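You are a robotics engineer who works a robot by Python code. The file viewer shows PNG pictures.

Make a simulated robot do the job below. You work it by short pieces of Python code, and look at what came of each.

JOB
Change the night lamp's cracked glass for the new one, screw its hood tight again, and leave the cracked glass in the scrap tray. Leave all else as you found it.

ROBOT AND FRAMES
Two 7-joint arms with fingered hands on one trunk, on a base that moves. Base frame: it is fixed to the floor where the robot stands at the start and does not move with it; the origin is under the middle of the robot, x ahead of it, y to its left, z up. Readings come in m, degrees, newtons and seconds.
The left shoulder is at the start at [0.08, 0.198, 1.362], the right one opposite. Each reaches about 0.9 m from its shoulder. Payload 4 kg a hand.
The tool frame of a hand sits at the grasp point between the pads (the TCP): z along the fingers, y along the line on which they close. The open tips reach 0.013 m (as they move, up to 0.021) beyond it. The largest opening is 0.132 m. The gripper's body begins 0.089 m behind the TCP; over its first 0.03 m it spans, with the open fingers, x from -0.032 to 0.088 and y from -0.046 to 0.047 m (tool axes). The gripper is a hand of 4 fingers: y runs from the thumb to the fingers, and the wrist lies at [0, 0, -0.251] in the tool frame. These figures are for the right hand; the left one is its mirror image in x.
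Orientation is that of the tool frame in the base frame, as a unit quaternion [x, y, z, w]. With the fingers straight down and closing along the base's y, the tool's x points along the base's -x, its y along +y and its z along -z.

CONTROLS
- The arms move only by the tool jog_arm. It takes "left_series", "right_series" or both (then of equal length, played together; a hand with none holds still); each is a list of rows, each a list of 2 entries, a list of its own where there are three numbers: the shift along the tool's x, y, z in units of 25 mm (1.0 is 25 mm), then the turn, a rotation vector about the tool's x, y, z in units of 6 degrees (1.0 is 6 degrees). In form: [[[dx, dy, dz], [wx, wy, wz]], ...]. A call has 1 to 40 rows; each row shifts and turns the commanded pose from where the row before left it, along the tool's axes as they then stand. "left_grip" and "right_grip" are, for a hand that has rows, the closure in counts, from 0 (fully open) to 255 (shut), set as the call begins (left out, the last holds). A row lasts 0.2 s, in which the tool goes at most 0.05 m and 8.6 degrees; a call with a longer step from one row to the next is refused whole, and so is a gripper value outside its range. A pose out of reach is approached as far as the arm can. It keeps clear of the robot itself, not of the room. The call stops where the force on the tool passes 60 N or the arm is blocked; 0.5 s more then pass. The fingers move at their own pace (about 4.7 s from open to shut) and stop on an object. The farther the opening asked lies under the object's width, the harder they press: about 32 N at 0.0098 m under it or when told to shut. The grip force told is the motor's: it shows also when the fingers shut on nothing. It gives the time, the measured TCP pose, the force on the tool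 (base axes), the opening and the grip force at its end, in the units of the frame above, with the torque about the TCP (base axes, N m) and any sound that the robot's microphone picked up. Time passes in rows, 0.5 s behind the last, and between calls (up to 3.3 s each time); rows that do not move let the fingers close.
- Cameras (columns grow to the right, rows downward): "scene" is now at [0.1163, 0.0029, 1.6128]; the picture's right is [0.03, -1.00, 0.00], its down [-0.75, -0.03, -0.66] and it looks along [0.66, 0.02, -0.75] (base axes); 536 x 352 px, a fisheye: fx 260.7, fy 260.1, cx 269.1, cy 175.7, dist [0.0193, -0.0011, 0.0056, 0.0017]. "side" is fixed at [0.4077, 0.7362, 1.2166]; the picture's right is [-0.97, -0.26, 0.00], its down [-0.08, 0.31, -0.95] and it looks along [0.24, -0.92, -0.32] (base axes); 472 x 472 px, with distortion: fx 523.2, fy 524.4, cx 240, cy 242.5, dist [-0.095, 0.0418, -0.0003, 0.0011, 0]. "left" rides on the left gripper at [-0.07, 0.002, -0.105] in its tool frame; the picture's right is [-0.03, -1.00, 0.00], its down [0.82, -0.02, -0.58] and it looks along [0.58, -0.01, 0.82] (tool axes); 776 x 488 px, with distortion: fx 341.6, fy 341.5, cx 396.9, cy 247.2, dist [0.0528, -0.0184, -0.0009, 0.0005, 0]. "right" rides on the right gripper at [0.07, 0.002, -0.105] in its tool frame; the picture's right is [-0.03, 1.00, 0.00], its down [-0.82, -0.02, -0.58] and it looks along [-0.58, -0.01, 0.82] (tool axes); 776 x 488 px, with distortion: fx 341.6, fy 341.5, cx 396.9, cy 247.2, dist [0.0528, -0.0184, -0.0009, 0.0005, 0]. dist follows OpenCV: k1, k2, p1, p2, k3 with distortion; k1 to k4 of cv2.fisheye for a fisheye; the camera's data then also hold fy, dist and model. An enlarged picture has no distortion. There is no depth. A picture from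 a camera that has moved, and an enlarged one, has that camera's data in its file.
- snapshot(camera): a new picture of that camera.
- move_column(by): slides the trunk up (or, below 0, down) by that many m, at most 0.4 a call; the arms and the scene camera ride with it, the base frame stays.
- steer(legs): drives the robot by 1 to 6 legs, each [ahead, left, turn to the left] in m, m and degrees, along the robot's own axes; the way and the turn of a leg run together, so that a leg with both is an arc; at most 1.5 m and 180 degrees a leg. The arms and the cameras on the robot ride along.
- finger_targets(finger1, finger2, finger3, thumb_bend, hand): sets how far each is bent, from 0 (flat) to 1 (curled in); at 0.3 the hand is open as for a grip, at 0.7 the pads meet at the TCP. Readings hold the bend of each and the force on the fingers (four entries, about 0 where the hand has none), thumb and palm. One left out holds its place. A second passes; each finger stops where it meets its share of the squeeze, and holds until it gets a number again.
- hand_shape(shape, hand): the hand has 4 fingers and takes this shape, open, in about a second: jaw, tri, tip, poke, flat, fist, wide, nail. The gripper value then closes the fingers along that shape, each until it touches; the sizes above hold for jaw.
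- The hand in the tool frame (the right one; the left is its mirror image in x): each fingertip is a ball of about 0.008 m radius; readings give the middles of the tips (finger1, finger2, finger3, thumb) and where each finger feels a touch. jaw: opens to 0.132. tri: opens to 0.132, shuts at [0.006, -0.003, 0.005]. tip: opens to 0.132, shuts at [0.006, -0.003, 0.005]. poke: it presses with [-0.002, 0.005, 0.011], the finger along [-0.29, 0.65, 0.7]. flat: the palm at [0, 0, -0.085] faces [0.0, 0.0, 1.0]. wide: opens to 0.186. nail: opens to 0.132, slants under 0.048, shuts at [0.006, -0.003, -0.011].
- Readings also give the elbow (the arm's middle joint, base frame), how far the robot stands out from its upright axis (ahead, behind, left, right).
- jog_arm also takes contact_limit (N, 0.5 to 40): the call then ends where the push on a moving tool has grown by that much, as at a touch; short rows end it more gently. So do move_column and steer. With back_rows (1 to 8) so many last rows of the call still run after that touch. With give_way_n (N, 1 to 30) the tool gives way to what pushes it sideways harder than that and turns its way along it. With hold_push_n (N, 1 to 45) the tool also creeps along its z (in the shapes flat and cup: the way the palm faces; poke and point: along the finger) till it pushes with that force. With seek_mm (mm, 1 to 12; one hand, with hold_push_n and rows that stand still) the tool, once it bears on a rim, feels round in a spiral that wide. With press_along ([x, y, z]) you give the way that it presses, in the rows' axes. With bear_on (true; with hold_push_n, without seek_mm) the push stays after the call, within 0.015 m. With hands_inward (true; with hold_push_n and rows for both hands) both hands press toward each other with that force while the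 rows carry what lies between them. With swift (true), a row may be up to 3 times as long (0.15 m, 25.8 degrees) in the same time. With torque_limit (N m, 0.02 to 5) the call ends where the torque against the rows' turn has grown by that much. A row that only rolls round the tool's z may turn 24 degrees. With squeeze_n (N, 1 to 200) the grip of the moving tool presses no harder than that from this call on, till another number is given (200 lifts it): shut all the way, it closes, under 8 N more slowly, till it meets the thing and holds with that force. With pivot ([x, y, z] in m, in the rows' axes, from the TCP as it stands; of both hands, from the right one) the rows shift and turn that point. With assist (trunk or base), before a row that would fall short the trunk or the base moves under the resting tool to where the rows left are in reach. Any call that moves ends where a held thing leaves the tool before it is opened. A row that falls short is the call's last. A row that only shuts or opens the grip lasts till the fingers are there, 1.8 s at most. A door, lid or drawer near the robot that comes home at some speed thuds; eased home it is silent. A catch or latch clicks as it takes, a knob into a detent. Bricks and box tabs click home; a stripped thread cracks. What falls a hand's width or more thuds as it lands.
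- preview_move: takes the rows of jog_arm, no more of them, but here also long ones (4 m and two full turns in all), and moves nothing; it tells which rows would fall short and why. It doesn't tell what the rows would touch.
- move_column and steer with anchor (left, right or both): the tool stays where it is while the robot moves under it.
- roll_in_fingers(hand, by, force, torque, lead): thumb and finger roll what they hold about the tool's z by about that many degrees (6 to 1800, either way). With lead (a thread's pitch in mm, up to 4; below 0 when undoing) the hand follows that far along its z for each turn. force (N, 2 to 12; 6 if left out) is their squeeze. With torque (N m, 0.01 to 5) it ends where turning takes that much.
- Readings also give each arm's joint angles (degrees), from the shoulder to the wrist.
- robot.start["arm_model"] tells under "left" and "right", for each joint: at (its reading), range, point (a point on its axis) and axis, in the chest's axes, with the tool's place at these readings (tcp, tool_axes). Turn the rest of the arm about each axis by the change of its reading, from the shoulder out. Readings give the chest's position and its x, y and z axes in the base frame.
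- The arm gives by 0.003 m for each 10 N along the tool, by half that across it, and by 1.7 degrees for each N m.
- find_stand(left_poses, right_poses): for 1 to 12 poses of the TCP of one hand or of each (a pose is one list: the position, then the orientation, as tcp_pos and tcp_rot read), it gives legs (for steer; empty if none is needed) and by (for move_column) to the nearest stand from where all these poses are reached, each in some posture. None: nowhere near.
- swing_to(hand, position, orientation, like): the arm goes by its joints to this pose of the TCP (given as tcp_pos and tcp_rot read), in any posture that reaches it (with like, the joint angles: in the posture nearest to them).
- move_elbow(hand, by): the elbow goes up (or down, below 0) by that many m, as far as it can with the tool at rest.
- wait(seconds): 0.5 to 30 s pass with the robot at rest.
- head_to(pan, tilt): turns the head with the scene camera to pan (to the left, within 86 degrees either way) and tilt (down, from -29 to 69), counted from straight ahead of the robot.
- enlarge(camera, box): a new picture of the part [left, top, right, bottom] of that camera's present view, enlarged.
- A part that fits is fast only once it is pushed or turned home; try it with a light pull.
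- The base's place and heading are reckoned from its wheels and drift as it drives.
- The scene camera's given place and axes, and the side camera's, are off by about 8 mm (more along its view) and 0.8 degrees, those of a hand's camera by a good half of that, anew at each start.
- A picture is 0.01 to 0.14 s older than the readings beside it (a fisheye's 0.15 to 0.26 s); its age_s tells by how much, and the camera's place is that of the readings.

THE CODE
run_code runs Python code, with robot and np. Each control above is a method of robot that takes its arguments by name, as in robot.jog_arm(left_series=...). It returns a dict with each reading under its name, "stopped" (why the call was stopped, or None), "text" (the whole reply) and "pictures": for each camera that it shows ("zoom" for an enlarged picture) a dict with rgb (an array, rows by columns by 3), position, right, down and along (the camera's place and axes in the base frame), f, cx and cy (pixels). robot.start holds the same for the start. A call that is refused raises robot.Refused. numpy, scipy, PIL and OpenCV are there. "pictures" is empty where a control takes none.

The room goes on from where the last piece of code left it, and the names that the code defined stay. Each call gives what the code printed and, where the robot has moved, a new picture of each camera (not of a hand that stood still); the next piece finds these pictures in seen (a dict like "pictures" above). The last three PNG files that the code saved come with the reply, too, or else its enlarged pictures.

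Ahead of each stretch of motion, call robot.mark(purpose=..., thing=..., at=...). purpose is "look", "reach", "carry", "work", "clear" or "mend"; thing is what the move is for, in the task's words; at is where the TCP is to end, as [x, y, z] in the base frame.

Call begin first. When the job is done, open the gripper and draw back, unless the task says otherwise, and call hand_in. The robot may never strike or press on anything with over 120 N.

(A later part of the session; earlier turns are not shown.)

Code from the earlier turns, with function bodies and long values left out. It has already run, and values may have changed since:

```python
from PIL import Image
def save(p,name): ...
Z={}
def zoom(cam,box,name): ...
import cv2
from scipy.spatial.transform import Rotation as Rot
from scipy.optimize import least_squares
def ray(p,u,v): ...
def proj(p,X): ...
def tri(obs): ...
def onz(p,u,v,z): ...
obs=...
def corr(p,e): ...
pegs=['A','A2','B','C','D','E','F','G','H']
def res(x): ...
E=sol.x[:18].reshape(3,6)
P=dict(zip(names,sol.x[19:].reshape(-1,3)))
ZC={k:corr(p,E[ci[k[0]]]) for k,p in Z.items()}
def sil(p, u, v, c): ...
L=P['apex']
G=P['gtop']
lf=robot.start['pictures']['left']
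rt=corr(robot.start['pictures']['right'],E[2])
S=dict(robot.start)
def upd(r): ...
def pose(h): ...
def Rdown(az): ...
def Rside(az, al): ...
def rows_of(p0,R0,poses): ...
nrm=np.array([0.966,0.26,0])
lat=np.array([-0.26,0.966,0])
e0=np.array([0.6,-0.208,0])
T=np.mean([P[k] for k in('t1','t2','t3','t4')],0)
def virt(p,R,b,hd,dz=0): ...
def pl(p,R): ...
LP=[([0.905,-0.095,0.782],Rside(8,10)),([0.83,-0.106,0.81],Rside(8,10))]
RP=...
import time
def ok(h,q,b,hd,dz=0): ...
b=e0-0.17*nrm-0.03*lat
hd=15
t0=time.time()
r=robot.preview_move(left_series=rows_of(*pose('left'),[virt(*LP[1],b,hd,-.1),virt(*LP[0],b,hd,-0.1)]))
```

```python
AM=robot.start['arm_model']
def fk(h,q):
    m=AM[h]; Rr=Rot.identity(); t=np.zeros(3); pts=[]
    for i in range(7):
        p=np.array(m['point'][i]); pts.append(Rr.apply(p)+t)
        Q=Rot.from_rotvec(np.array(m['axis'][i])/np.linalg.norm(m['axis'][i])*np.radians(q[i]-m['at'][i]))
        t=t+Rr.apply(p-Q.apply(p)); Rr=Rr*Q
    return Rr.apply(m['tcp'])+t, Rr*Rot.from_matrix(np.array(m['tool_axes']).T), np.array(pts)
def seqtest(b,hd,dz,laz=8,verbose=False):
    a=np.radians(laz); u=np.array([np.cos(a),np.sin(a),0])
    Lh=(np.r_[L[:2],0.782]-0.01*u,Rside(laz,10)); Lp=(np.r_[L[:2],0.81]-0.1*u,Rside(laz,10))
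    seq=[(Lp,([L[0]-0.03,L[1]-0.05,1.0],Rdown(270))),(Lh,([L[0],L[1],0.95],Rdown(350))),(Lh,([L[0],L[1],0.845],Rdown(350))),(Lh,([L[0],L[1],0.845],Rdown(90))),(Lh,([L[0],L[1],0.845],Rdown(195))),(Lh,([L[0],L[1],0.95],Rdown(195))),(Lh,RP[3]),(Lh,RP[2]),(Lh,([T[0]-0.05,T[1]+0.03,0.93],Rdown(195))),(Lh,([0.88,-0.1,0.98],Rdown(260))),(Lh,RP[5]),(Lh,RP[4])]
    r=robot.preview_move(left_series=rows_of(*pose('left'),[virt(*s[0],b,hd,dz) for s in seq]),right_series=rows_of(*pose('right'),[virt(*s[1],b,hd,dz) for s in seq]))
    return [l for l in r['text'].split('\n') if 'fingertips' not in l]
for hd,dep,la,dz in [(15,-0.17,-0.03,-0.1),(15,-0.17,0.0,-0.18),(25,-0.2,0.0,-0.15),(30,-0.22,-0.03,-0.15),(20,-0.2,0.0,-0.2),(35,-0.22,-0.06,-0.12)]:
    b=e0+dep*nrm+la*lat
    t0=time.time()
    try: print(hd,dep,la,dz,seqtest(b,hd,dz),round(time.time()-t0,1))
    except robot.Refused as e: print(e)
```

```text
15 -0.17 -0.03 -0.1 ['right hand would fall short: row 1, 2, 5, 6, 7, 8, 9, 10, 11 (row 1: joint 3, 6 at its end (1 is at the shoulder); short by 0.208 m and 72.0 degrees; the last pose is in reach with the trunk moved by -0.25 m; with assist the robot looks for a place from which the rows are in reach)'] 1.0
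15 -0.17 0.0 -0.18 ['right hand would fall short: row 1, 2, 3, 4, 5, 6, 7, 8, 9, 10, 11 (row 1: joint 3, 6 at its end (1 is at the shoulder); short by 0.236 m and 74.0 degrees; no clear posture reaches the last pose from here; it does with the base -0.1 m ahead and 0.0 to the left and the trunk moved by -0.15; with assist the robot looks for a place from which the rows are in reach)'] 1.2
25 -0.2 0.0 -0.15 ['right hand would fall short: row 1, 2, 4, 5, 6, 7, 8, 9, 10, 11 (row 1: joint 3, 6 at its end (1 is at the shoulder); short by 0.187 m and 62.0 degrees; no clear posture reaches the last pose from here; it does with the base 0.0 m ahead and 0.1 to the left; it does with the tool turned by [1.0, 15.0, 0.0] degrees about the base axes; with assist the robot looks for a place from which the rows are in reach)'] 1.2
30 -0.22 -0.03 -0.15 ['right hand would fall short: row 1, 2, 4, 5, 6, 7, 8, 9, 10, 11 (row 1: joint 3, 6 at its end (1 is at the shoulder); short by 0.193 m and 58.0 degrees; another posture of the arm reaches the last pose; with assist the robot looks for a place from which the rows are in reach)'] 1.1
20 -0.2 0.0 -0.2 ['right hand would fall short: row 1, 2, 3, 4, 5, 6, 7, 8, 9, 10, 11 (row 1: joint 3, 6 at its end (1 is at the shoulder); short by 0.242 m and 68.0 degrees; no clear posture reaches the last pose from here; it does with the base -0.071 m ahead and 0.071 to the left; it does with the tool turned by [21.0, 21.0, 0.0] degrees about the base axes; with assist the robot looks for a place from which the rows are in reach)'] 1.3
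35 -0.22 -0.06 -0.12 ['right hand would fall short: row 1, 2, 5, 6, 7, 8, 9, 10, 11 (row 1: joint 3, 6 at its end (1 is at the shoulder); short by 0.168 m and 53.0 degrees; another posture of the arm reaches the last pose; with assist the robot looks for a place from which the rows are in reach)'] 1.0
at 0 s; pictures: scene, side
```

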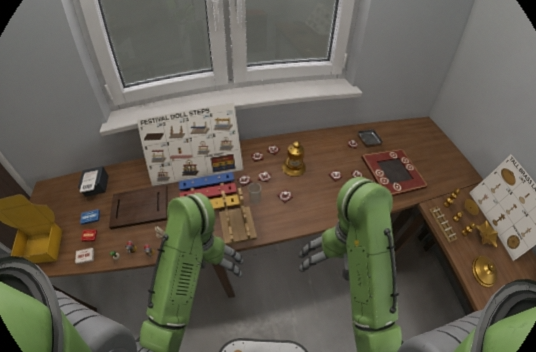

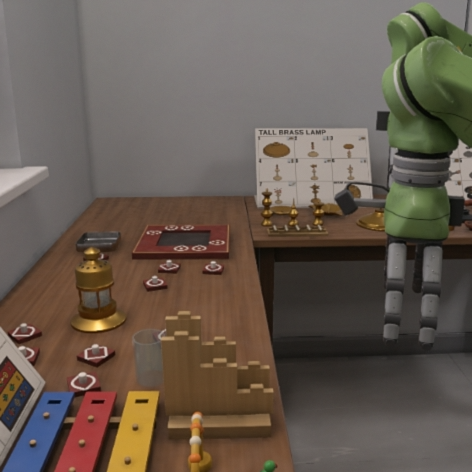

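```python
def ik(h,p,R,q0,w=0.002,qref=None):
    rg=np.array(AM[h]['range']); qref=np.array(q0 if qref is None else qref,float)
    def f(q):
        pp,RR,_=fk(h,q); return np.r_[(pp-p)*100,(RR*R.inv()).as_rotvec()*30,w*(q-qref)]
    s=least_squares(f,np.clip(q0,rg[:,0]+.6,rg[:,1]-.6),bounds=(rg[:,0]+.5,rg[:,1]-.5))
    return s.x,float(np.linalg.norm(s.fun[:3])/100),float(np.degrees(np.linalg.norm(s.fun[3:6])/30))
m=AM['right']; pt=np.array(m['point']); rad=np.array([0.9883,0.1524,0])
def pol(v): return np.hypot(v@rad,v[2]),np.degrees(np.arctan2(v[2],v@rad))
l1,a1=pol(pt[2]-pt[1]); l2,a2=pol(pt[3]-pt[2]); l3,a3=pol(pt[5]-pt[3]); _,a5=pol(np.array(m['axis'][4]))
print(l1,a1,l2,a2,l3,a3,a5)
q2,q3,q4=np.meshgrid(np.arange(-66,124.1,1.),np.arange(-26,95.1,1.),np.arange(2,147.1,1.),indexing='ij')
d2=q2-m['at'][1]; d3=d2+q3-m['at'][2]; d4=d3+q4-m['at'][3]
c=lambda a:np.cos(np.radians(a)); s_=lambda a:np.sin(np.radians(a))
rr=l1*c(a1+d2)+l2*c(a2+d3)+l3*c(a3+d4); zz=l1*s_(a1+d2)+l2*s_(a2+d3)+l3*s_(a3+d4)-0.251; bend=90+a5+d4
okm=bend<117.5
for r0 in np.arange(0.2,0.66,0.025):
    k=okm&(abs(rr-r0)<0.003)
    if k.any(): print(round(r0,3),'tcp z rel chest',round(zz[k].min(),3),round(zz[k].max(),3),' abs(dz=0)',round(zz[k].min()+1.362,3),round(zz[k].max()+1.362,3))
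```

```text
0.16796315541997922 -146.17420298359153 0.17178945917672628 -39.77217926301001 0.30723826555846584 21.359123284454785 28.092464248436766
0.2 tcp z rel chest -0.867 -0.371  abs(dz=0) 0.495 0.991
0.225 tcp z rel chest -0.858 -0.358  abs(dz=0) 0.504 1.004
0.25 tcp z rel chest -0.849 -0.342  abs(dz=0) 0.513 1.02
0.275 tcp z rel chest -0.838 -0.345  abs(dz=0) 0.524 1.017
0.3 tcp z rel chest -0.825 -0.346  abs(dz=0) 0.537 1.016
0.325 tcp z rel chest -0.812 -0.343  abs(dz=0) 0.55 1.019
0.35 tcp z rel chest -0.797 -0.336  abs(dz=0) 0.565 1.026
0.375 tcp z rel chest -0.78 -0.326  abs(dz=0) 0.582 1.036
0.4 tcp z rel chest -0.761 -0.311  abs(dz=0) 0.601 1.051
0.425 tcp z rel chest -0.741 -0.291  abs(dz=0) 0.621 1.071
0.45 tcp z rel chest -0.718 -0.262  abs(dz=0) 0.644 1.1
0.475 tcp z rel chest -0.693 -0.215  abs(dz=0) 0.669 1.147
0.5 tcp z rel chest -0.665 -0.19  abs(dz=0) 0.697 1.172
0.525 tcp z rel chest -0.632 -0.175  abs(dz=0) 0.73 1.187
0.55 tcp z rel chest -0.596 -0.151  abs(dz=0) 0.766 1.211
0.575 tcp z rel chest -0.553 0.041  abs(dz=0) 0.809 1.403
0.6 tcp z rel chest -0.499 -0.003  abs(dz=0) 0.863 1.359
0.625 tcp z rel chest -0.428 -0.073  abs(dz=0) 0.934 1.289
at 0 s; pictures: none, as the robot has not moved
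```

```python
def stand(sl,sd_,hd):
    sh=e0+sd_*nrm+sl*lat; return sh-Rot.from_euler('z',hd,degrees=True).apply([0.079,-0.1975,0])
def seqtest(b,hd,dz,laz=8,gaz=290):
    a=np.radians(laz); u=np.array([np.cos(a),np.sin(a),0])
    Lh=(np.r_[L[:2],0.782]-0.01*u,Rside(laz,10)); Lp=(np.r_[L[:2],0.81]-0.1*u,Rside(laz,10))
    seq=[(Lp,([L[0]-0.05,L[1]-0.08,0.95],Rdown(270))),(Lh,([L[0],L[1],0.94],Rdown(350))),(Lh,([L[0],L[1],0.845],Rdown(350))),(Lh,([L[0],L[1],0.845],Rdown(270))),(Lh,([L[0],L[1],0.845],Rdown(195))),(Lh,([L[0],L[1],0.94],Rdown(195))),(Lh,RP[3]),(Lh,RP[2]),(Lh,([T[0]-0.05,T[1]+0.03,0.93],Rdown(195))),(Lh,([0.88,-0.1,0.96],Rdown(260))),(Lh,(RP[5][0],Rdown(gaz))),(Lh,(RP[4][0],Rdown(gaz)))]
    r=robot.preview_move(left_series=rows_of(*pose('left'),[virt(*s[0],b,hd,dz) for s in seq]),right_series=rows_of(*pose('right'),[virt(*s[1],b,hd,dz) for s in seq]))
    return [l for l in r['text'].split('\n') if 'fingertips' not in l]
for hd,sl,sd_,dz in [(15,-0.21,-0.08,-0.07),(25,-0.21,-0.08,-0.07),(30,-0.21,-0.08,-0.07),(35,-0.21,-0.08,-0.07),(30,-0.2,-0.06,-0.06)]:
    b=stand(sl,sd_,hd)
    print(hd,sl,sd_,dz,b[:2],seqtest(b,hd,dz))
```

```text
15 -0.21 -0.08 -0.07 [ 0.4499 -0.2613] ['every row is in reach']
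25 -0.21 -0.08 -0.07 [ 0.4223 -0.2861] ['every row is in reach']
30 -0.21 -0.08 -0.07 [ 0.4102 -0.3001] ['every row is in reach']
35 -0.21 -0.08 -0.07 [ 0.3993 -0.3152] ['every row is in reach']
30 -0.2 -0.06 -0.06 [ 0.4269 -0.2853] ['every row is in reach']
at 0 s; pictures: scene, side
```

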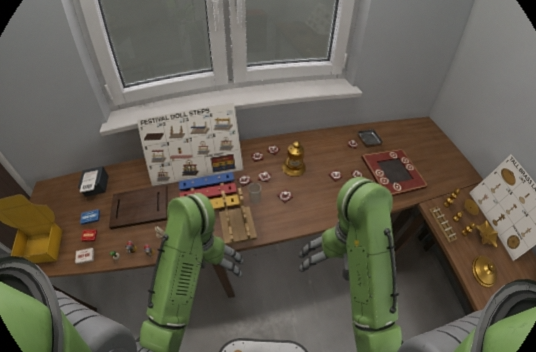

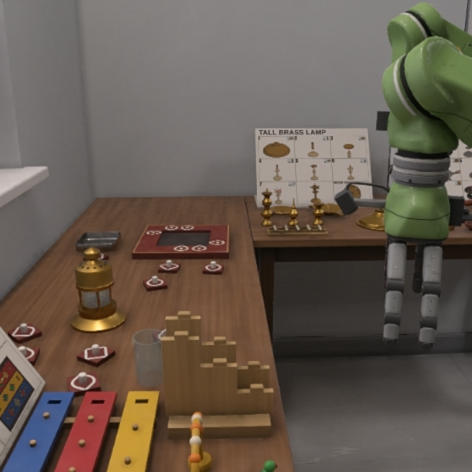

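```python
def show(r,hs=('left','right')):
    upd(r); print('t',r.get('t'),'stopped',r['stopped'])
    for h in hs:
        print(h,'pos',r[h+'_tcp_pos'],'rot',r[h+'_tcp_rot'],'F',r[h+'_contact_force'],'M',r[h+'_moment'],'w',r[h+'_width'],'gf',r[h+'_finger_force'],'\n   ff',r[h+'_finger forces'],'bend',r[h+'_bend'],'q',r[h+'_joint angles'],'elbow',r[h+'_elbow'])
    for k,v in r.items():
        if k not in robot.start: print('  *',k,v)
hd=22; b=stand(-0.21,-0.075,hd); x0,y0,h0=S['robot x, y, heading']
th=np.radians(hd-h0); d=Rot.from_euler('z',-(np.radians(h0)+th/2)).apply(b-[x0,y0,0])/(np.sin(th/2)/(th/2))
print(b,d,seqtest(b,hd,-0.07))
at=b+Rot.from_euler('z',hd,degrees=True).apply(S['right_tcp_pos'])
robot.mark(purpose='reach',thing='night lamp',at=[float(v) for v in at])
r=robot.steer(legs=[[float(d[0]),float(d[1]),float(hd-h0)]]); show(r)
print(r['robot x, y, heading'],r['chest position'],r['chest axes'])
```

```text
[ 0.4349 -0.2768  0.    ] [ 0.377  -0.3546  0.    ] ['every row is in reach']
t 3.5 stopped None
left pos [0.7184, 0.0077, 0.9512] rot [-0.187, 0.982, -0.001, -0.001] F [0.2, -0.1, 0.4] M [0.0, 0.01, 0.01] w 0.1316 gf 0.1 
   ff [0.1, 0.0, 0.0, 0.0, 0.1, 0.0] bend [0.3, 0.3, 0.3, 0.3] q [-9.3, -50.5, 79.5, 82.4, 122.1, 145.1, -138.5] elbow [0.4284, -0.0554, 1.1275]
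right pos [0.8308, -0.2773, 1.0184] rot [-0.186, 0.982, 0.0, -0.001] F [-1.1, 0.4, 0.0] M [-0.04, 0.01, 0.0] w 0.1319 gf 0.0 
   ff [0.1, 0.0, 0.1, 0.0, 0.0, 0.1] bend [0.3, 0.3, 0.3, 0.3] q [-8.8, -56.2, 94.3, 79.9, 105.8, 163.9, 24.6] elbow [0.5819, -0.4206, 1.1603]
[0.44, -0.2628, 21.5] [0.4438, -0.2632, 1.3601] [[0.9303, 0.3668, -0.0017], [-0.3668, 0.9303, 0.0006], [0.0018, 0.0, 1.0]]
at 4 s; pictures: scene, right, left, side
```

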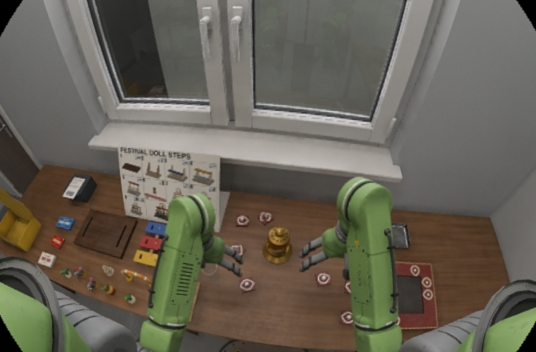

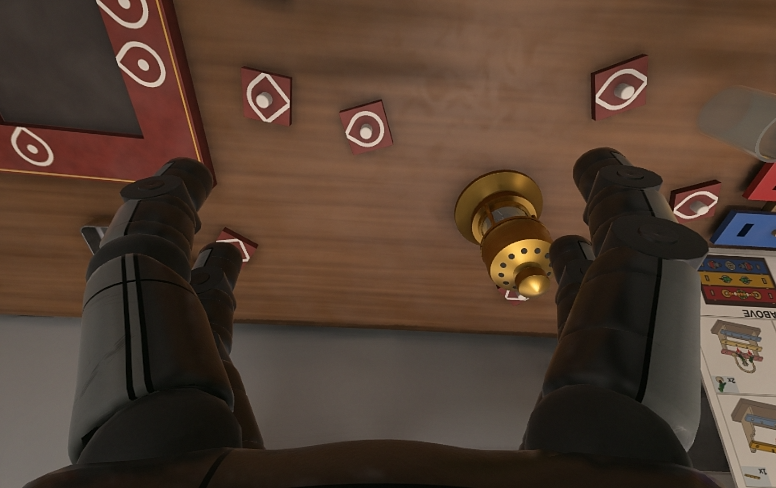

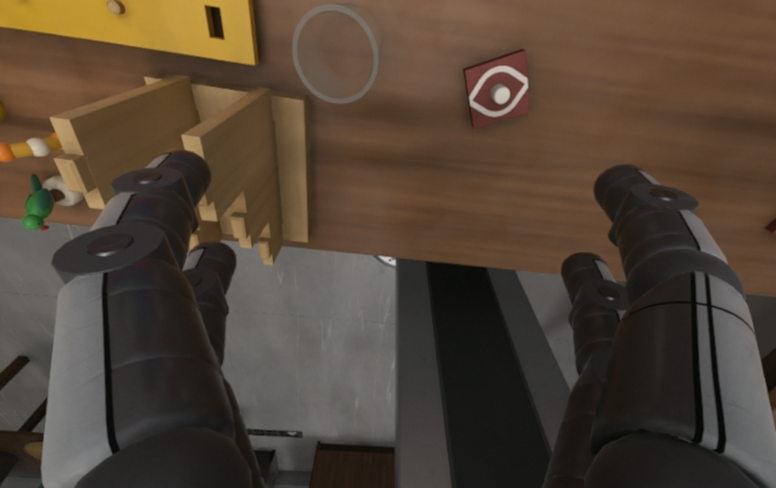

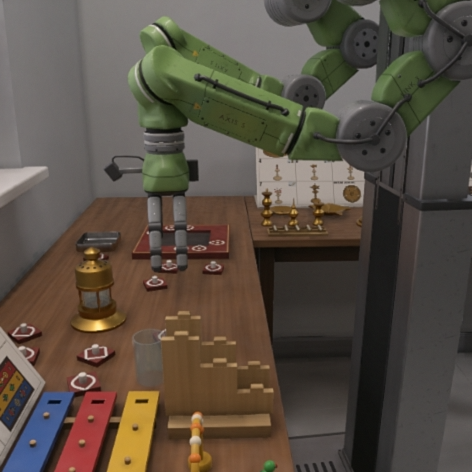

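```python
for k,n in (('scene','c1'),('right','r1'),('left','l1'),('side','s1')): Z[n]=seen[k]
S1=dict(S)
def zoom(cam,box,name):
    r=robot.enlarge(camera=cam,box=[int(v) for v in box])
    p=r['pictures']['zoom']; Z[name]=p; save(p,name+'.png'); return p
zoom('right',[420,160,620,310],'r1_lamp')
zoom('scene',[225,195,365,335],'c1_wide')
zoom('left',[270,0,550,150],'l1_glass')
```

```text
at 4 s; pictures: r1_lamp.png, c1_wide.png, l1_glass.png
```

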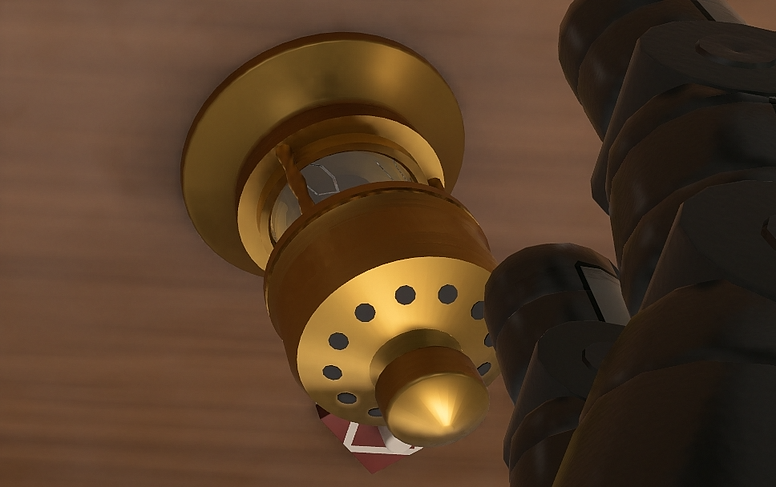

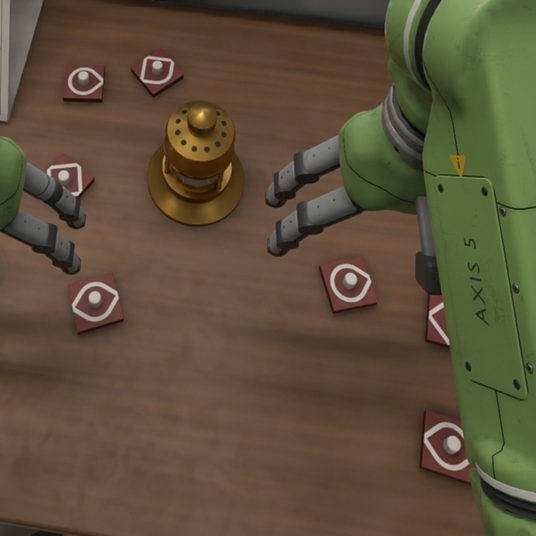

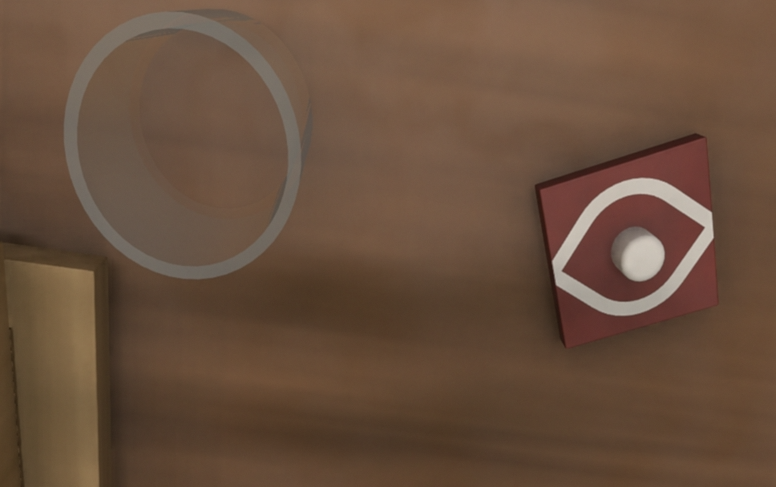

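```python
zoom('right',[220,50,420,170],'r1_tiles')
zoom('right',[576,45,776,170],'r1_glass')
zoom('side',[130,215,230,315],'s1_tips')
for t in S['left_fingertips']:
    p,R=pose('left'); print(proj(corr(Z['s1_tips'],E[1]),p+R.apply(t)),proj(Z['l1'],p+R.apply(t)))
for t in S['right_fingertips']:
    p,R=pose('right'); print(proj(Z['r1'],p+R.apply(t)))
```

```text
[[109.5789 223.9784]] [[185.7549 182.0006]]
[[227.5858 215.5231]] [[216.8788 266.2563]]
[[223.0148  74.6841]] [[579.9569 273.0793]]
[[122.4225  75.0605]] [[616.0645 193.9077]]
[[614.9773 180.093 ]]
[[582.1578 264.919 ]]
[[216.7519 271.4407]]
[[179.217  189.7599]]
at 4 s; pictures: r1_tiles.png, r1_glass.png, s1_tips.png
```

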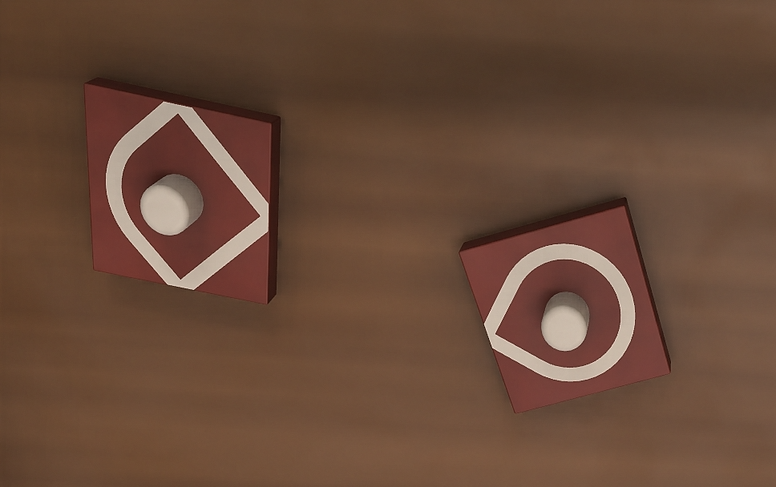

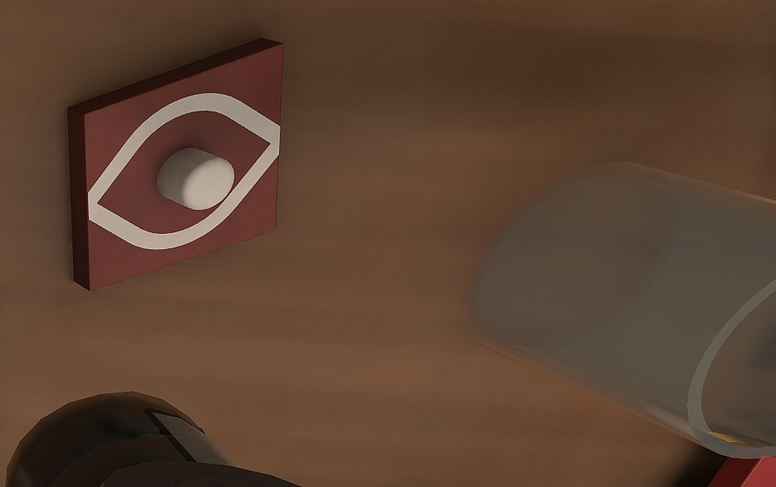

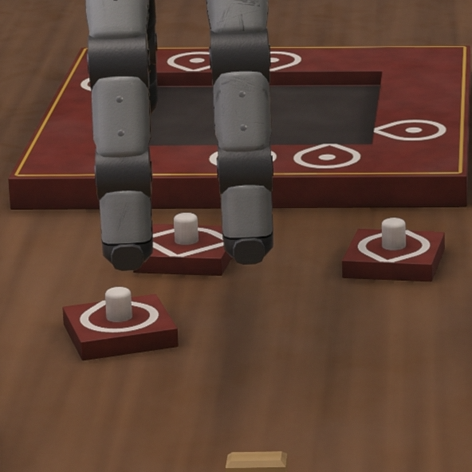

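```python
def add(im,**kw):
    for n,(u,v) in kw.items(): obs.setdefault(n,[]).append((im,u,v))
obs.pop('stepR')
add('c1_wide',A=(157,65),A2=(83,75),B=(63,175),D=(94,298),E=(350,279),G=(453,442),apex=(203,111))
add('r1_tiles',E=(564,327),F=(165,209),F1=(85,83),F2=(271,123),F3=(268,303),F4=(93,269),E1=(460,251),E2=(625,204),E3=(669,373),E4=(515,412))
add('r1_glass',D=(208,184),D1=(85,114),D2=(282,43),D3=(276,229),D4=(90,290))
add('l1_glass',D=(643,258),D3=(542,188),D4=(706,139),D1=(718,305),D2=(568,347))
add('c1_wide',D3=(68,283),D4=(113,274),D1=(122,318),D2=(78,329),E4=(319,264),E3=(363,256),E2=(377,300),E1=(332,309))
add('s1_tips',E=(118,291),F=(185,217),G=(393,222),E3=(63,306),E4=(83,342),E1=(178,329),E2=(153,294))
add('c_glass',D3=(403,271),D4=(471,222),D1=(526,277),D2=(460,317))
add('r1_lamp',apex=(443,425))
add('r1',B=(701,208))
obs['gtop']=[]; obs.pop('gtop')
# circle edge observations: name -> (object, [(img,u,v)...])
circ={}
def addc(n,o,im,pts): circ.setdefault(n,(o,[]))[1].extend([(im,u,v) for u,v in pts])
addc('grim','G','l1_glass',[(64,132),(172,11),(302,158),(195,279),(100,41),(265,55),(273,240),(97,230)])
addc('grim','G','r1_glass',[(687,405),(742,458),(720,330),(770,282)])
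addc('grim','G','s_glass',[(135,136),(243,82),(214,174),(290,159),(295,91)])
addc('grim','G','c_glass',[(179,213),(281,211),(230,173),(231,252)])
addc('hoodtop','L','r1_lamp',[(297,360),(416,257),(340,283),(320,403),(470,263)])
addc('hoodtop','L','s_lamp',[(143,141),(319,127),(235,162)])
addc('hoodtop','L','c_lamp',[(210,190),(339,190),(274,233)])
addc('drumtop','L','r1_lamp',[(237,215),(355,116),(443,178),(275,145),(255,262)])
addc('drumtop','L','s_lamp',[(157,316),(339,297),(255,340)])
addc('footbot','L','r1_lamp',[(345,32),(181,175),(240,68),(430,62)])
addc('footbot','L','s_lamp',[(230,435),(150,422),(340,408)])
addc('footbot','L','c_lamp',[(256,395),(195,374),(318,374)])
addc('foottop','L','r1_lamp',[(345,41),(184,182),(243,75),(464,140),(225,258)])
addc('foottop','L','s_lamp',[(123,385),(384,352),(230,424)])
C0={'grim':(0.0253,0.812),'hoodtop':(0.0355,0.848),'drumtop':(0.0377,0.769),'footbot':(0.055,0.735),'foottop':(0.055,0.74)}
O0={'L':L[:2].copy(),'G':G[:2].copy()}
old={'s_lamp','c_lamp','r_lamp','s_glass','c_glass','r_glass','s_tray','c_tray','c_table','s_wide','r_wide','c_wide','s_sill','c_card'}
ci={'c':0,'s':1,'r':2,'l':3}
def camof(im,E,D):
    q=corr(Z[im],E[ci[im[0]]])
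    if im in old or im[0]=='s':
        Q=Rot.from_euler('z',D[2]); c0=np.array([0.44,-0.26,0])
        q['position']=Q.apply(q['position']-c0)+c0+[D[0],D[1],0]
        for k in('right','down','along'): q[k]=Q.apply(q[k])
    return q
fixed=[]  # (img,u,v,X,sigma_m)
p,R=pose('left'); fixed+=[('s1_tips',127,243,p+R.apply([-0.018,0.074,0.005]),0.002),('s1_tips',247,236,p+R.apply([0.018,0.074,0.005]),0.002)]
E4=np.r_[E,np.zeros((1,6))]; D3=np.zeros(3)
def BA():
    global E4,D3,P,C0,O0,ZC
    ns=[n for n in obs if obs[n]]; cs=list(circ); os_=list(O0)
    X0=[P[n] if n in P else onz(camof(obs[n][0][0],E4,D3),*obs[n][0][1:],0.747) for n in ns]
    ims=set(o[0] for n in ns for o in obs[n])|set(o[0] for c in cs for o in circ[c][1])|set(f[0] for f in fixed)
    def un(x):
        k=29; X=x[k:k+3*len(ns)].reshape(-1,3); k+=3*len(ns); C=x[k:k+2*len(cs)].reshape(-1,2); k+=2*len(cs)
        return x[:24].reshape(4,6),x[24:27],x[27],x[28],X,C,x[k:].reshape(-1,2)
    def res(x,lab=False):
        E,D,zp,zc,X,C,O=un(x); cams={im:camof(im,E,D) for im in ims}; r=[];lb=[]
        for i,n in enumerate(ns):
            for im,u,v in obs[n]:
                p=cams[im]; r+=list((proj(p,X[i])[0]-[u,v])/np.hypot(p['f']*0.0008,1.0)); lb+=[(n,im)]*2
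            if n in pegs: r.append((X[i,2]-zp)/0.0003); lb.append((n,'z'))
            elif len(n)==2 and n[0] in 'BCDEFGH': r.append((X[i,2]-zc)/0.0002); lb.append((n,'z'))
        for j,c in enumerate(cs):
            o=O[os_.index(circ[c][0])]
            for im,u,v in circ[c][1]:
                p=cams[im]; oo,d=ray(p,u,v); t=(C[j,1]-oo[2])/d[2]; Y=oo+t*d; e=Y[:2]-o; n_=np.linalg.norm(e)
                g=np.sqrt(1+((e/n_)@d[:2]/d[2])**2)
                r.append((n_-C[j,0])/g/(t*np.hypot(0.0008,1.5/p['f']))); lb.append((c,im,u,v))
        for im,u,v,Xf,sg in fixed:
            p=cams[im]; r+=list((proj(p,Xf)[0]-[u,v])/p['f']*np.linalg.norm(Xf-p['position'])/sg); lb+=[('fix',im)]*2
        for k,s in enumerate([1,1,0.55,0.55]):
            r+=list(E[k,:3]/(np.array([0.004,0.004,0.007])*s))+list(E[k,3:]/(np.radians(0.5)*s)); lb+=[('prior',k)]*6
        r+=list(D/[0.015,0.015,0.02]); lb+=['D']*3
        return (np.array(r),lb) if lab else np.array(r)
    x0=np.r_[E4.ravel(),D3,0.759,0.747,np.ravel(X0),np.ravel([C0[c] for c in cs]),np.ravel([O0[o] for o in os_])]
    s=least_squares(res,x0,loss='soft_l1',f_scale=2,x_scale=0.003,max_nfev=30)
    E4,D3,zp,zc,X,C,O=un(s.x); sd=un(np.sqrt(np.diag(np.linalg.pinv(s.jac.T@s.jac))))
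    P.update(zip(ns,X)); C0.update(zip(cs,C)); O0.update(zip(os_,O))
    r,lb=res(s.x,True); print('cost',round(s.cost,1),len(r),[(lb[i],round(r[i],1)) for i in np.argsort(-abs(r))[:6]])
    print('E mm',E4[:,:3].round(4).tolist(),'deg',np.degrees(E4[:,3:]).round(2).tolist(),'D',D3,'zp',round(zp,4),'zc',round(zc,4),'+-',round(sd[3],4))
    for j,c in enumerate(cs): print(c,C[j],'+-',sd[5][j])
    for j,o in enumerate(os_): print(o,O[j],'+-',sd[6][j])
    print('apex',P['apex'],'tray',np.mean([P[k] for k in('t1','t2','t3','t4')],0))
t0=time.time(); BA(); print(time.time()-t0)
```

```text
cost 678.6 270 [(('B', 'r1'), np.float64(-69.0)), (('E1', 'c1_wide'), np.float64(37.8)), (('E2', 'c1_wide'), np.float64(-35.9)), (('E4', 'c1_wide'), np.float64(35.9)), (('E3', 'c1_wide'), np.float64(-35.7)), (('E4', 's1_tips'), np.float64(-16.3))]
E mm [[0.0026, 0.0013, -0.0015], [0.0012, -0.0002, -0.0032], [0.001, -0.0001, -0.0053], [0.0004, -0.0, 0.0037]] deg [[-0.82, 0.55, -0.77], [0.02, 0.31, 0.32], [-0.64, -0.16, 0.12], [0.05, 0.23, -0.22]] D [ 0.0095 -0.0056 -0.0076] zp 0.7615 zc 0.7487 +- 0.002
grim [0.0259 0.8147] +- [0.0002 0.0016]
hoodtop [0.0338 0.8533] +- [0.0004 0.0018]
drumtop [0.0379 0.7723] +- [0.0004 0.0021]
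footbot [0.0549 0.7402] +- [0.0007 0.0022]
foottop [0.0542 0.7442] +- [0.0004 0.0022]
L [ 0.9257 -0.1054] +- [0.0017 0.0018]
G [0.7415 0.0584] +- [0.0014 0.0017]
apex [ 0.9247 -0.1069  0.8932] tray [ 1.1476 -0.5235  0.7629]
9.112624168395996
at 4 s; pictures: none, as the robot has not moved
```

```python
obs['B']=[o for o in obs['B'] if o[0]!='r1']; add('r1',C=(701,208))
for n in('E1','E2','E3','E4'): obs[n]=[o for o in obs[n] if o[0]=='r1_tiles']
add('c1_wide',E3=(319,264),E4=(363,256),E1=(377,300),E2=(332,309))
add('s1_tips',E4=(63,306),E3=(83,342),E2=(178,329),E1=(153,294))
BA()
def overlay(im,circles,name=None,pts=()):
    p=camof(im,E4,D3); I=np.ascontiguousarray(np.asarray(Z[im]['rgb']).astype(np.uint8).copy())
    for c,r_,z in circles:
        a=np.linspace(0,2*np.pi,60,endpoint=False); uv=proj(p,np.stack([c[0]+r_*np.cos(a),c[1]+r_*np.sin(a),z+0*a],1))
        for u,v in uv: cv2.circle(I,(int(round(u)),int(round(v))),1,(0,255,255),-1)
    for X in pts:
        u,v=proj(p,X)[0]; cv2.circle(I,(int(round(u)),int(round(v))),3,(255,0,255),1)
    Image.fromarray(I).save((name or 'ov_'+im)+'.png')
cl=[(O0[circ[c][0]],*C0[c]) for c in circ]
zoom('side',[60,245,135,320],'s1_lamp'); zoom('side',[64,278,134,348],'s1_foot')
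overlay('r1_lamp',cl)
```

```text
cost 56.6 270 [(('D3', 'c_glass'), np.float64(-4.4)), (('footbot', 'c_lamp', 318, 374), np.float64(-3.4)), (('hoodtop', 's_lamp', 319, 127), np.float64(2.7)), (('apex', 'c_lamp'), np.float64(2.2)), (('prior', 2), np.float64(-2.1)), (('hoodtop', 'c_lamp', 339, 190), np.float64(2.0))]
E mm [[0.0027, 0.001, -0.0017], [0.0013, -0.0007, -0.0028], [0.001, -0.0001, -0.0056], [0.0004, -0.0001, 0.0044]] deg [[-0.87, 0.54, -0.78], [-0.0, 0.31, 0.23], [-0.58, -0.16, 0.13], [0.05, 0.19, -0.24]] D [ 0.0093 -0.0053 -0.0088] zp 0.7608 zc 0.7481 +- 0.002
grim [0.0258 0.8146] +- [0.0002 0.0016]
hoodtop [0.0338 0.8532] +- [0.0004 0.0018]
drumtop [0.0379 0.7721] +- [0.0004 0.002 ]
footbot [0.0549 0.7399] +- [0.0006 0.0022]
foottop [0.0542 0.7439] +- [0.0004 0.0021]
L [ 0.9253 -0.1055] +- [0.0017 0.0018]
G [0.7411 0.0584] +- [0.0014 0.0017]
apex [ 0.9245 -0.107   0.893 ] tray [ 1.1472 -0.5243  0.762 ]
at 4 s; pictures: s1_lamp.png, s1_foot.png, ov_r1_lamp.png
```

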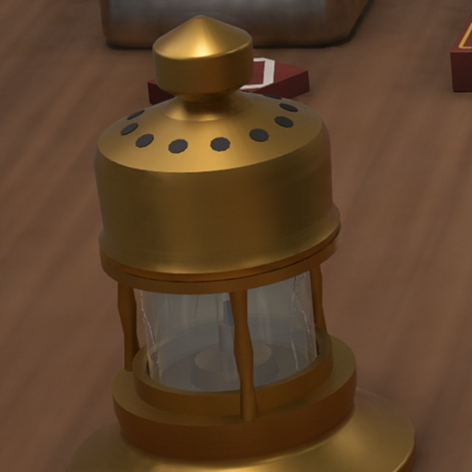

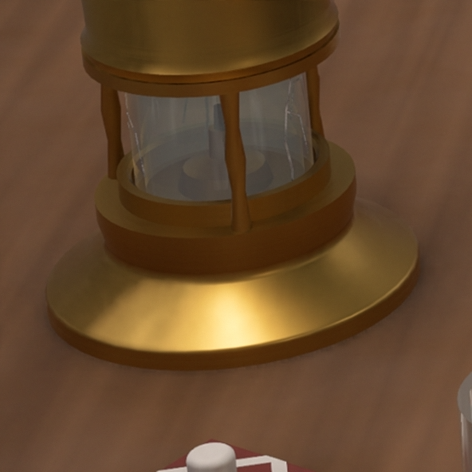

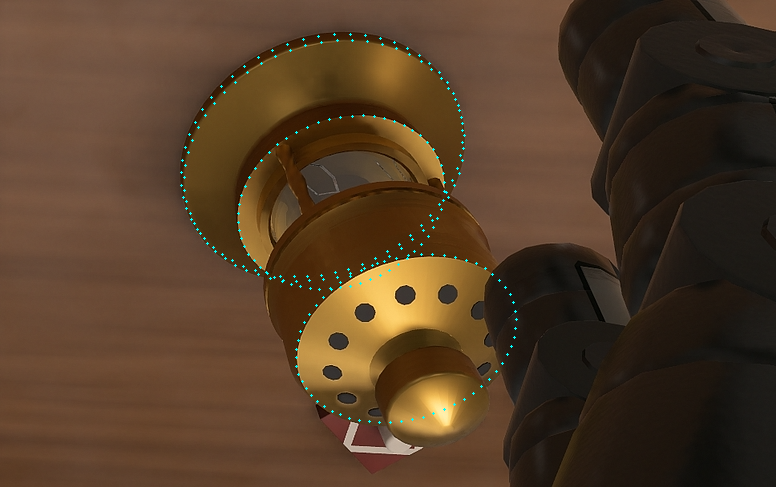

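```python
from scipy.spatial.transform import Slerp
def cnt(w): return int(round(np.clip(255*(1-w/0.132),0,255)))
def az_of(R): x=R.apply([1,0,0]); return np.degrees(np.arctan2(x[1],x[0]))
def ease(n,a=0.25):
    t=(np.arange(n)+0.5)/n; v=np.minimum(1,np.minimum(t,1-t)/a); v=np.sin(v*np.pi/2); s=np.cumsum(v); return s/s[-1]
def curve(pts,rad=0.04):
    pts=[np.array(p,float) for p in pts]; out=[pts[0]]
    for i in range(1,len(pts)-1):
        a,b,c=pts[i-1:i+2]; rd=rad[i-1] if isinstance(rad,(list,tuple)) else rad
        la,lc=np.linalg.norm(a-b),np.linalg.norm(c-b)
        A=b+(a-b)/la*min(rd,la*(1 if i==1 else .5)); C=b+(c-b)/lc*min(rd,lc*(1 if i==len(pts)-2 else .5))
        out+=[(1-t)**2*A+2*t*(1-t)*b+t*t*C for t in np.linspace(0,1,15)]
    out=np.array(out+[pts[-1]]); s=np.r_[0,np.cumsum(np.linalg.norm(np.diff(out,axis=0),axis=1)+1e-12)]
    return (lambda u: np.array([np.interp(u*s[-1],s,out[:,k]) for k in range(3)])),s[-1]
def plan(h,pts,R1=None,yaw=None,n=10,rad=0.04,start=None,span=(0,1)):
    p0,R0=start or pose(h); f,_=curve([p0]+list(pts),rad); R1=R0 if R1 is None else R1
    if yaw is None: yaw=0
    Y=lambda u:Rot.from_euler('z',yaw*u,degrees=True)
    sl=Slerp([0,1],Rot.concatenate([R0,Y(1).inv()*R1])); g=lambda u:float(np.clip((u-span[0])/(span[1]-span[0]),0,1))
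    return rows_of(p0,R0,[(f(u),Y(g(u))*sl(g(u))) for u in ease(n)])
def mx(rows): a=np.array(rows); return round(float(np.linalg.norm(a[:,0],axis=1).max()*0.025),4),round(float(np.linalg.norm(a[:,1],axis=1).max()*6),2)
def mark(pu,th,at): robot.mark(purpose=pu,thing=th,at=[round(float(v),4) for v in at])
Lc=O0['L'].copy()
pc=camof('r1_lamp',E4,D3); ps=camof('s1_foot',E4,D3)
for X in (onz(pc,283,150,0.7721),onz(ps,241,228,0.7721)): print('post',np.hypot(*(X[:2]-Lc)),np.degrees(np.arctan2(X[1]-Lc[1],X[0]-Lc[0]))%360)
laz=8; u=np.array([np.cos(np.radians(laz)),np.sin(np.radians(laz)),0]); RL=Rside(laz,10)
pL=np.r_[Lc,0.80+0.07]-0.095*u; pR=np.r_[Lc,0.935+0.07]
def chest(p,R,dz=0):
    Q=Rot.from_matrix(np.array(S['chest axes']).T); return Q.inv().apply(np.array(p)-S['chest position'])-[0,0,dz],Q.inv()*R
for z in (0.935,0.85):
    print(ik('right',*chest(np.r_[Lc,z],Rdown(201.5),-0.07),S['right_joint angles']))
rl=plan('left',[pL],RL,n=26); rr_=plan('right',[pR],Rdown(30),yaw=-171.5,n=26)
print(mx(rl),mx(rr_),robot.preview_move(left_series=rl,right_series=rr_)['text'])
```

```text
post 0.03459543096393494 245.8877733187687
post 0.03295257256094759 126.72511901603683
(array([-21.4215,   1.3333,  62.4516,  53.1938, 109.6035, 159.7389,  41.0742]), 1.2939602820086232e-05, 0.0008643820704777362)
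(array([-21.4141,   0.5242,  51.6755,  54.6516, 128.858 , 136.0305,  60.3256]), 1.65875424420541e-05, 0.0006262346130992044)
(0.0088, 3.81) (0.0092, 8.05) right hand would fall short: row 20, 21, 22, 23, 24, 25 (row 20: joint 6, 7 at its end (1 is at the shoulder); short by 0.006 m and 5.0 degrees; another posture of the arm reaches the last pose; with assist the robot looks for a place from which the rows are in reach)
left fingertips at the last pose, as now bent (base frame): [[0.828, -0.044, 0.887], [0.822, -0.044, 0.852], [0.842, -0.191, 0.852], [0.848, -0.19, 0.887]]
right fingertips at the last pose, as now bent (base frame): [[0.976, -0.161, 1.001], [0.945, -0.179, 1.001], [0.871, -0.051, 1.001], [0.902, -0.033, 1.001]]
at 4 s; pictures: scene, side
```

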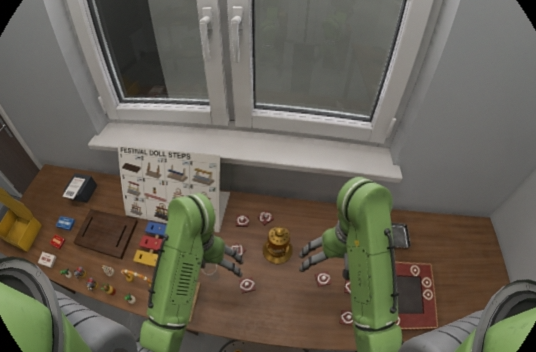

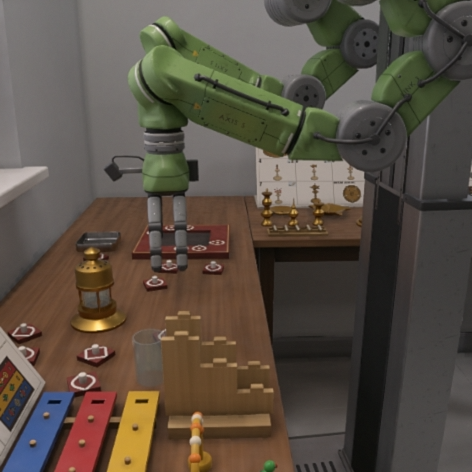

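```python
laz=6.5; u=np.array([np.cos(np.radians(laz)),np.sin(np.radians(laz)),0]); RL=Rside(laz,10)
pL=np.r_[Lc,0.805+0.07]-0.095*u
rl=plan('left',[pL],RL,n=17); rr_=plan('right',[pR],Rdown(103),yaw=-98.5,n=17)
pv=robot.preview_move(left_series=rl,right_series=rr_)['text']; print(mx(rl),mx(rr_),pv)
assert 'every row' in pv
mark('reach',"night lamp's hood and foot",pR-[0,0,0.07])
r=robot.jog_arm(left_series=rl,right_series=rr_,left_grip=cnt(0.105),right_grip=cnt(0.088)); show(r)
assert r['stopped'] is None
r=robot.move_column(by=-0.07); show(r); print(r['chest position'],r['left_fingertips'],r['right_fingertips'])
```

```text
(0.0132, 5.83) (0.0141, 7.06) every row is in reach
left fingertips at the last pose, as now bent (base frame): [[0.83, -0.041, 0.893], [0.823, -0.042, 0.857], [0.84, -0.189, 0.857], [0.846, -0.188, 0.892]]
right fingertips at the last pose, as now bent (base frame): [[0.991, -0.071, 1.0], [0.999, -0.106, 1.0], [0.855, -0.14, 1.0], [0.847, -0.105, 1.0]]
t 8.0 stopped None
left pos [0.8318, -0.1146, 0.8753] rot [-0.042, 0.765, 0.037, 0.642] F [-0.2, 0.9, 0.6] M [-0.01, -0.02, -0.01] w 0.1038 gf 0.1 
   ff [0.0, 0.0, 0.0, 0.1, 0.1, 0.1] bend [0.38, 0.38, 0.38, 0.39] q [-54.9, -31.1, 10.8, 92.5, 71.9, 45.8, 4.0] elbow [0.35, 0.0125, 1.0476]
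right pos [0.923, -0.1043, 1.0047] rot [0.622, 0.783, -0.001, 0.002] F [0.1, -0.8, 0.3] M [-0.01, 0.02, 0.05] w 0.085 gf 0.0 
   ff [0.0, 0.0, 0.0, 0.0, 0.1, 0.1] bend [0.43, 0.43, 0.43, 0.44] q [-21.7, -0.5, 66.3, 49.7, 113.5, 155.2, 143.7] elbow [0.7105, -0.3028, 1.1574]
  * left joints allow a turn about the tool's z of [180.0, -170.0]
  * right joints allow a turn about the tool's z of [30.0, -330.0]
t 9.3 stopped None
left pos [0.8302, -0.1152, 0.8068] rot [-0.042, 0.765, 0.037, 0.642] F [0.1, -0.6, -0.9] M [-0.03, -0.01, 0.0] w 0.1038 gf 0.1 
   ff [0.0, 0.0, 0.1, 0.0, 0.0, 0.0] bend [0.38, 0.38, 0.38, 0.39] q [-54.8, -28.7, 5.7, 95.6, 72.5, 45.7, 3.2] elbow [0.3494, 0.0124, 0.9742]
right pos [0.9245, -0.105, 0.9349] rot [0.622, 0.783, 0.0, 0.002] F [-0.3, 0.3, -0.4] M [-0.01, 0.01, -0.02] w 0.085 gf 0.1 
   ff [0.1, 0.0, 0.1, 0.0, 0.0, 0.0] bend [0.43, 0.43, 0.43, 0.44] q [-21.7, -1.1, 68.1, 47.8, 115.3, 153.2, 145.5] elbow [0.7097, -0.3028, 1.092]
[0.4431, -0.2632, 1.2924] [[-0.0179, 0.0602, 0.0051], [0.0181, 0.0604, 0.0051], [0.0184, -0.0602, 0.0047], [-0.0175, -0.0598, 0.0055]] [[0.0186, 0.052, 0.0052], [-0.0179, 0.0526, 0.0049], [-0.0173, -0.0524, 0.0044], [0.0179, -0.0524, 0.0054]]
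at 9 s; pictures: scene, right, left, side
```

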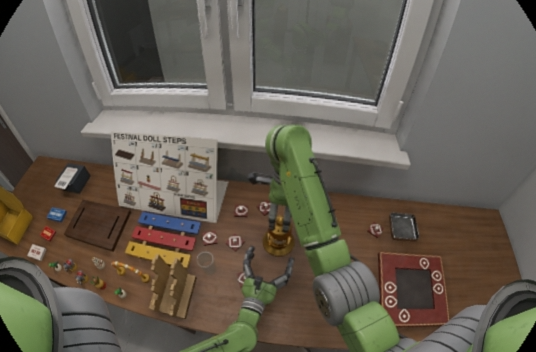

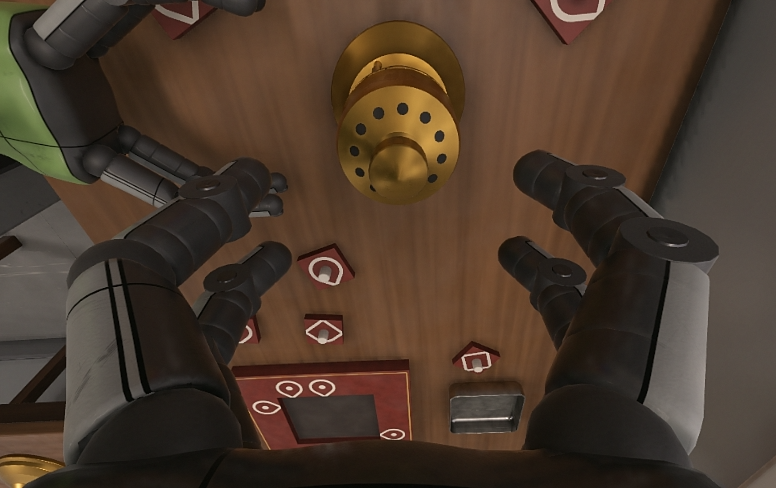

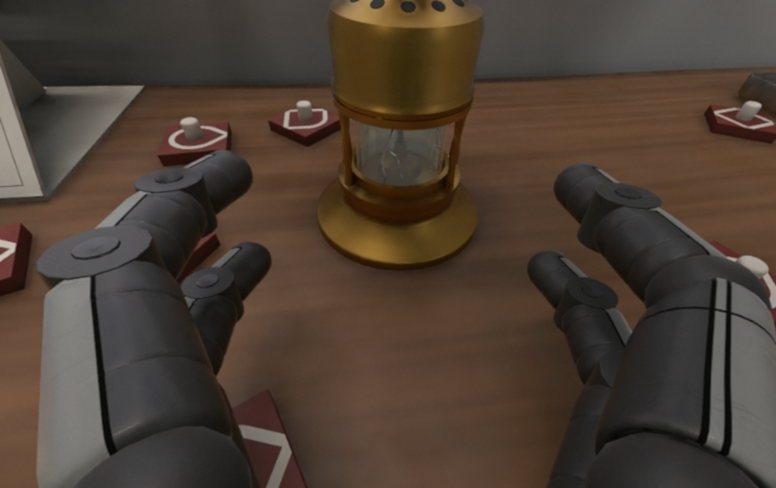

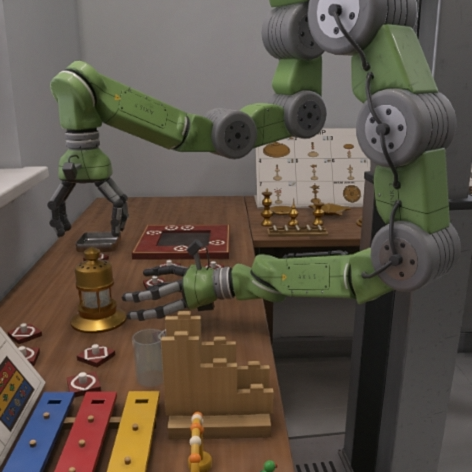

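```python
for k,n in (('scene','c2'),('right','r2'),('left','l2'),('side','s2')): Z[n]=seen[k]
S2=dict(S)
zoom('side',[35,140,150,255],'s2_rhand')
zoom('side',[115,220,240,345],'s2_lhand')
zoom('scene',[225,225,315,315],'c2_lhand')
```

```text
at 9 s; pictures: s2_rhand.png, s2_lhand.png, c2_lhand.png
```

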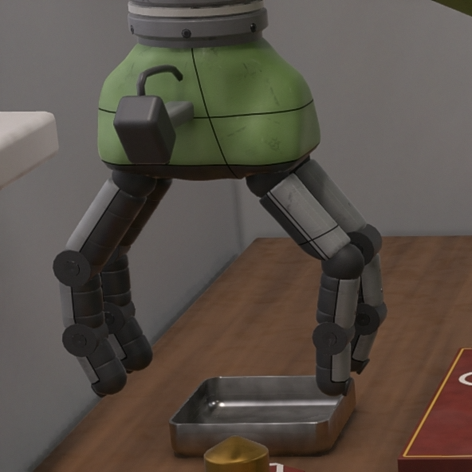

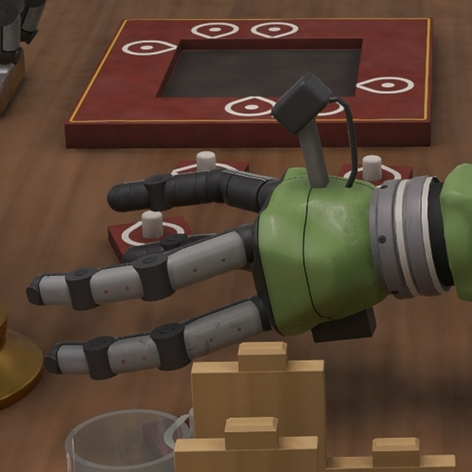

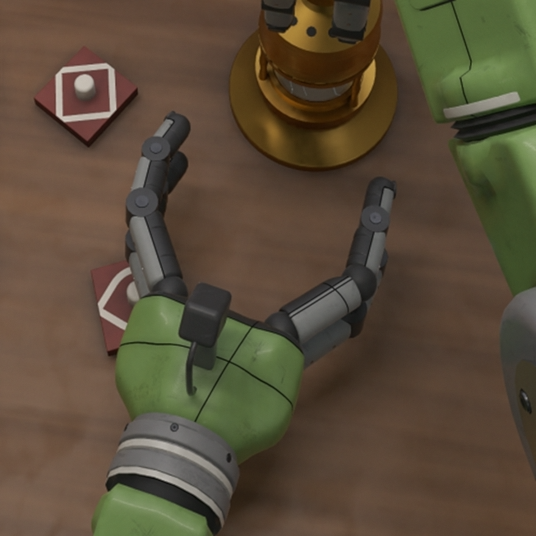

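```python
zoom('right',[260,10,540,215],'r2_lamp')
zoom('left',[200,0,600,280],'l2_lamp')
zoom('right',[270,235,560,445],'r2_tray')
```

```text
at 9 s; pictures: r2_lamp.png, l2_lamp.png, r2_tray.png
```

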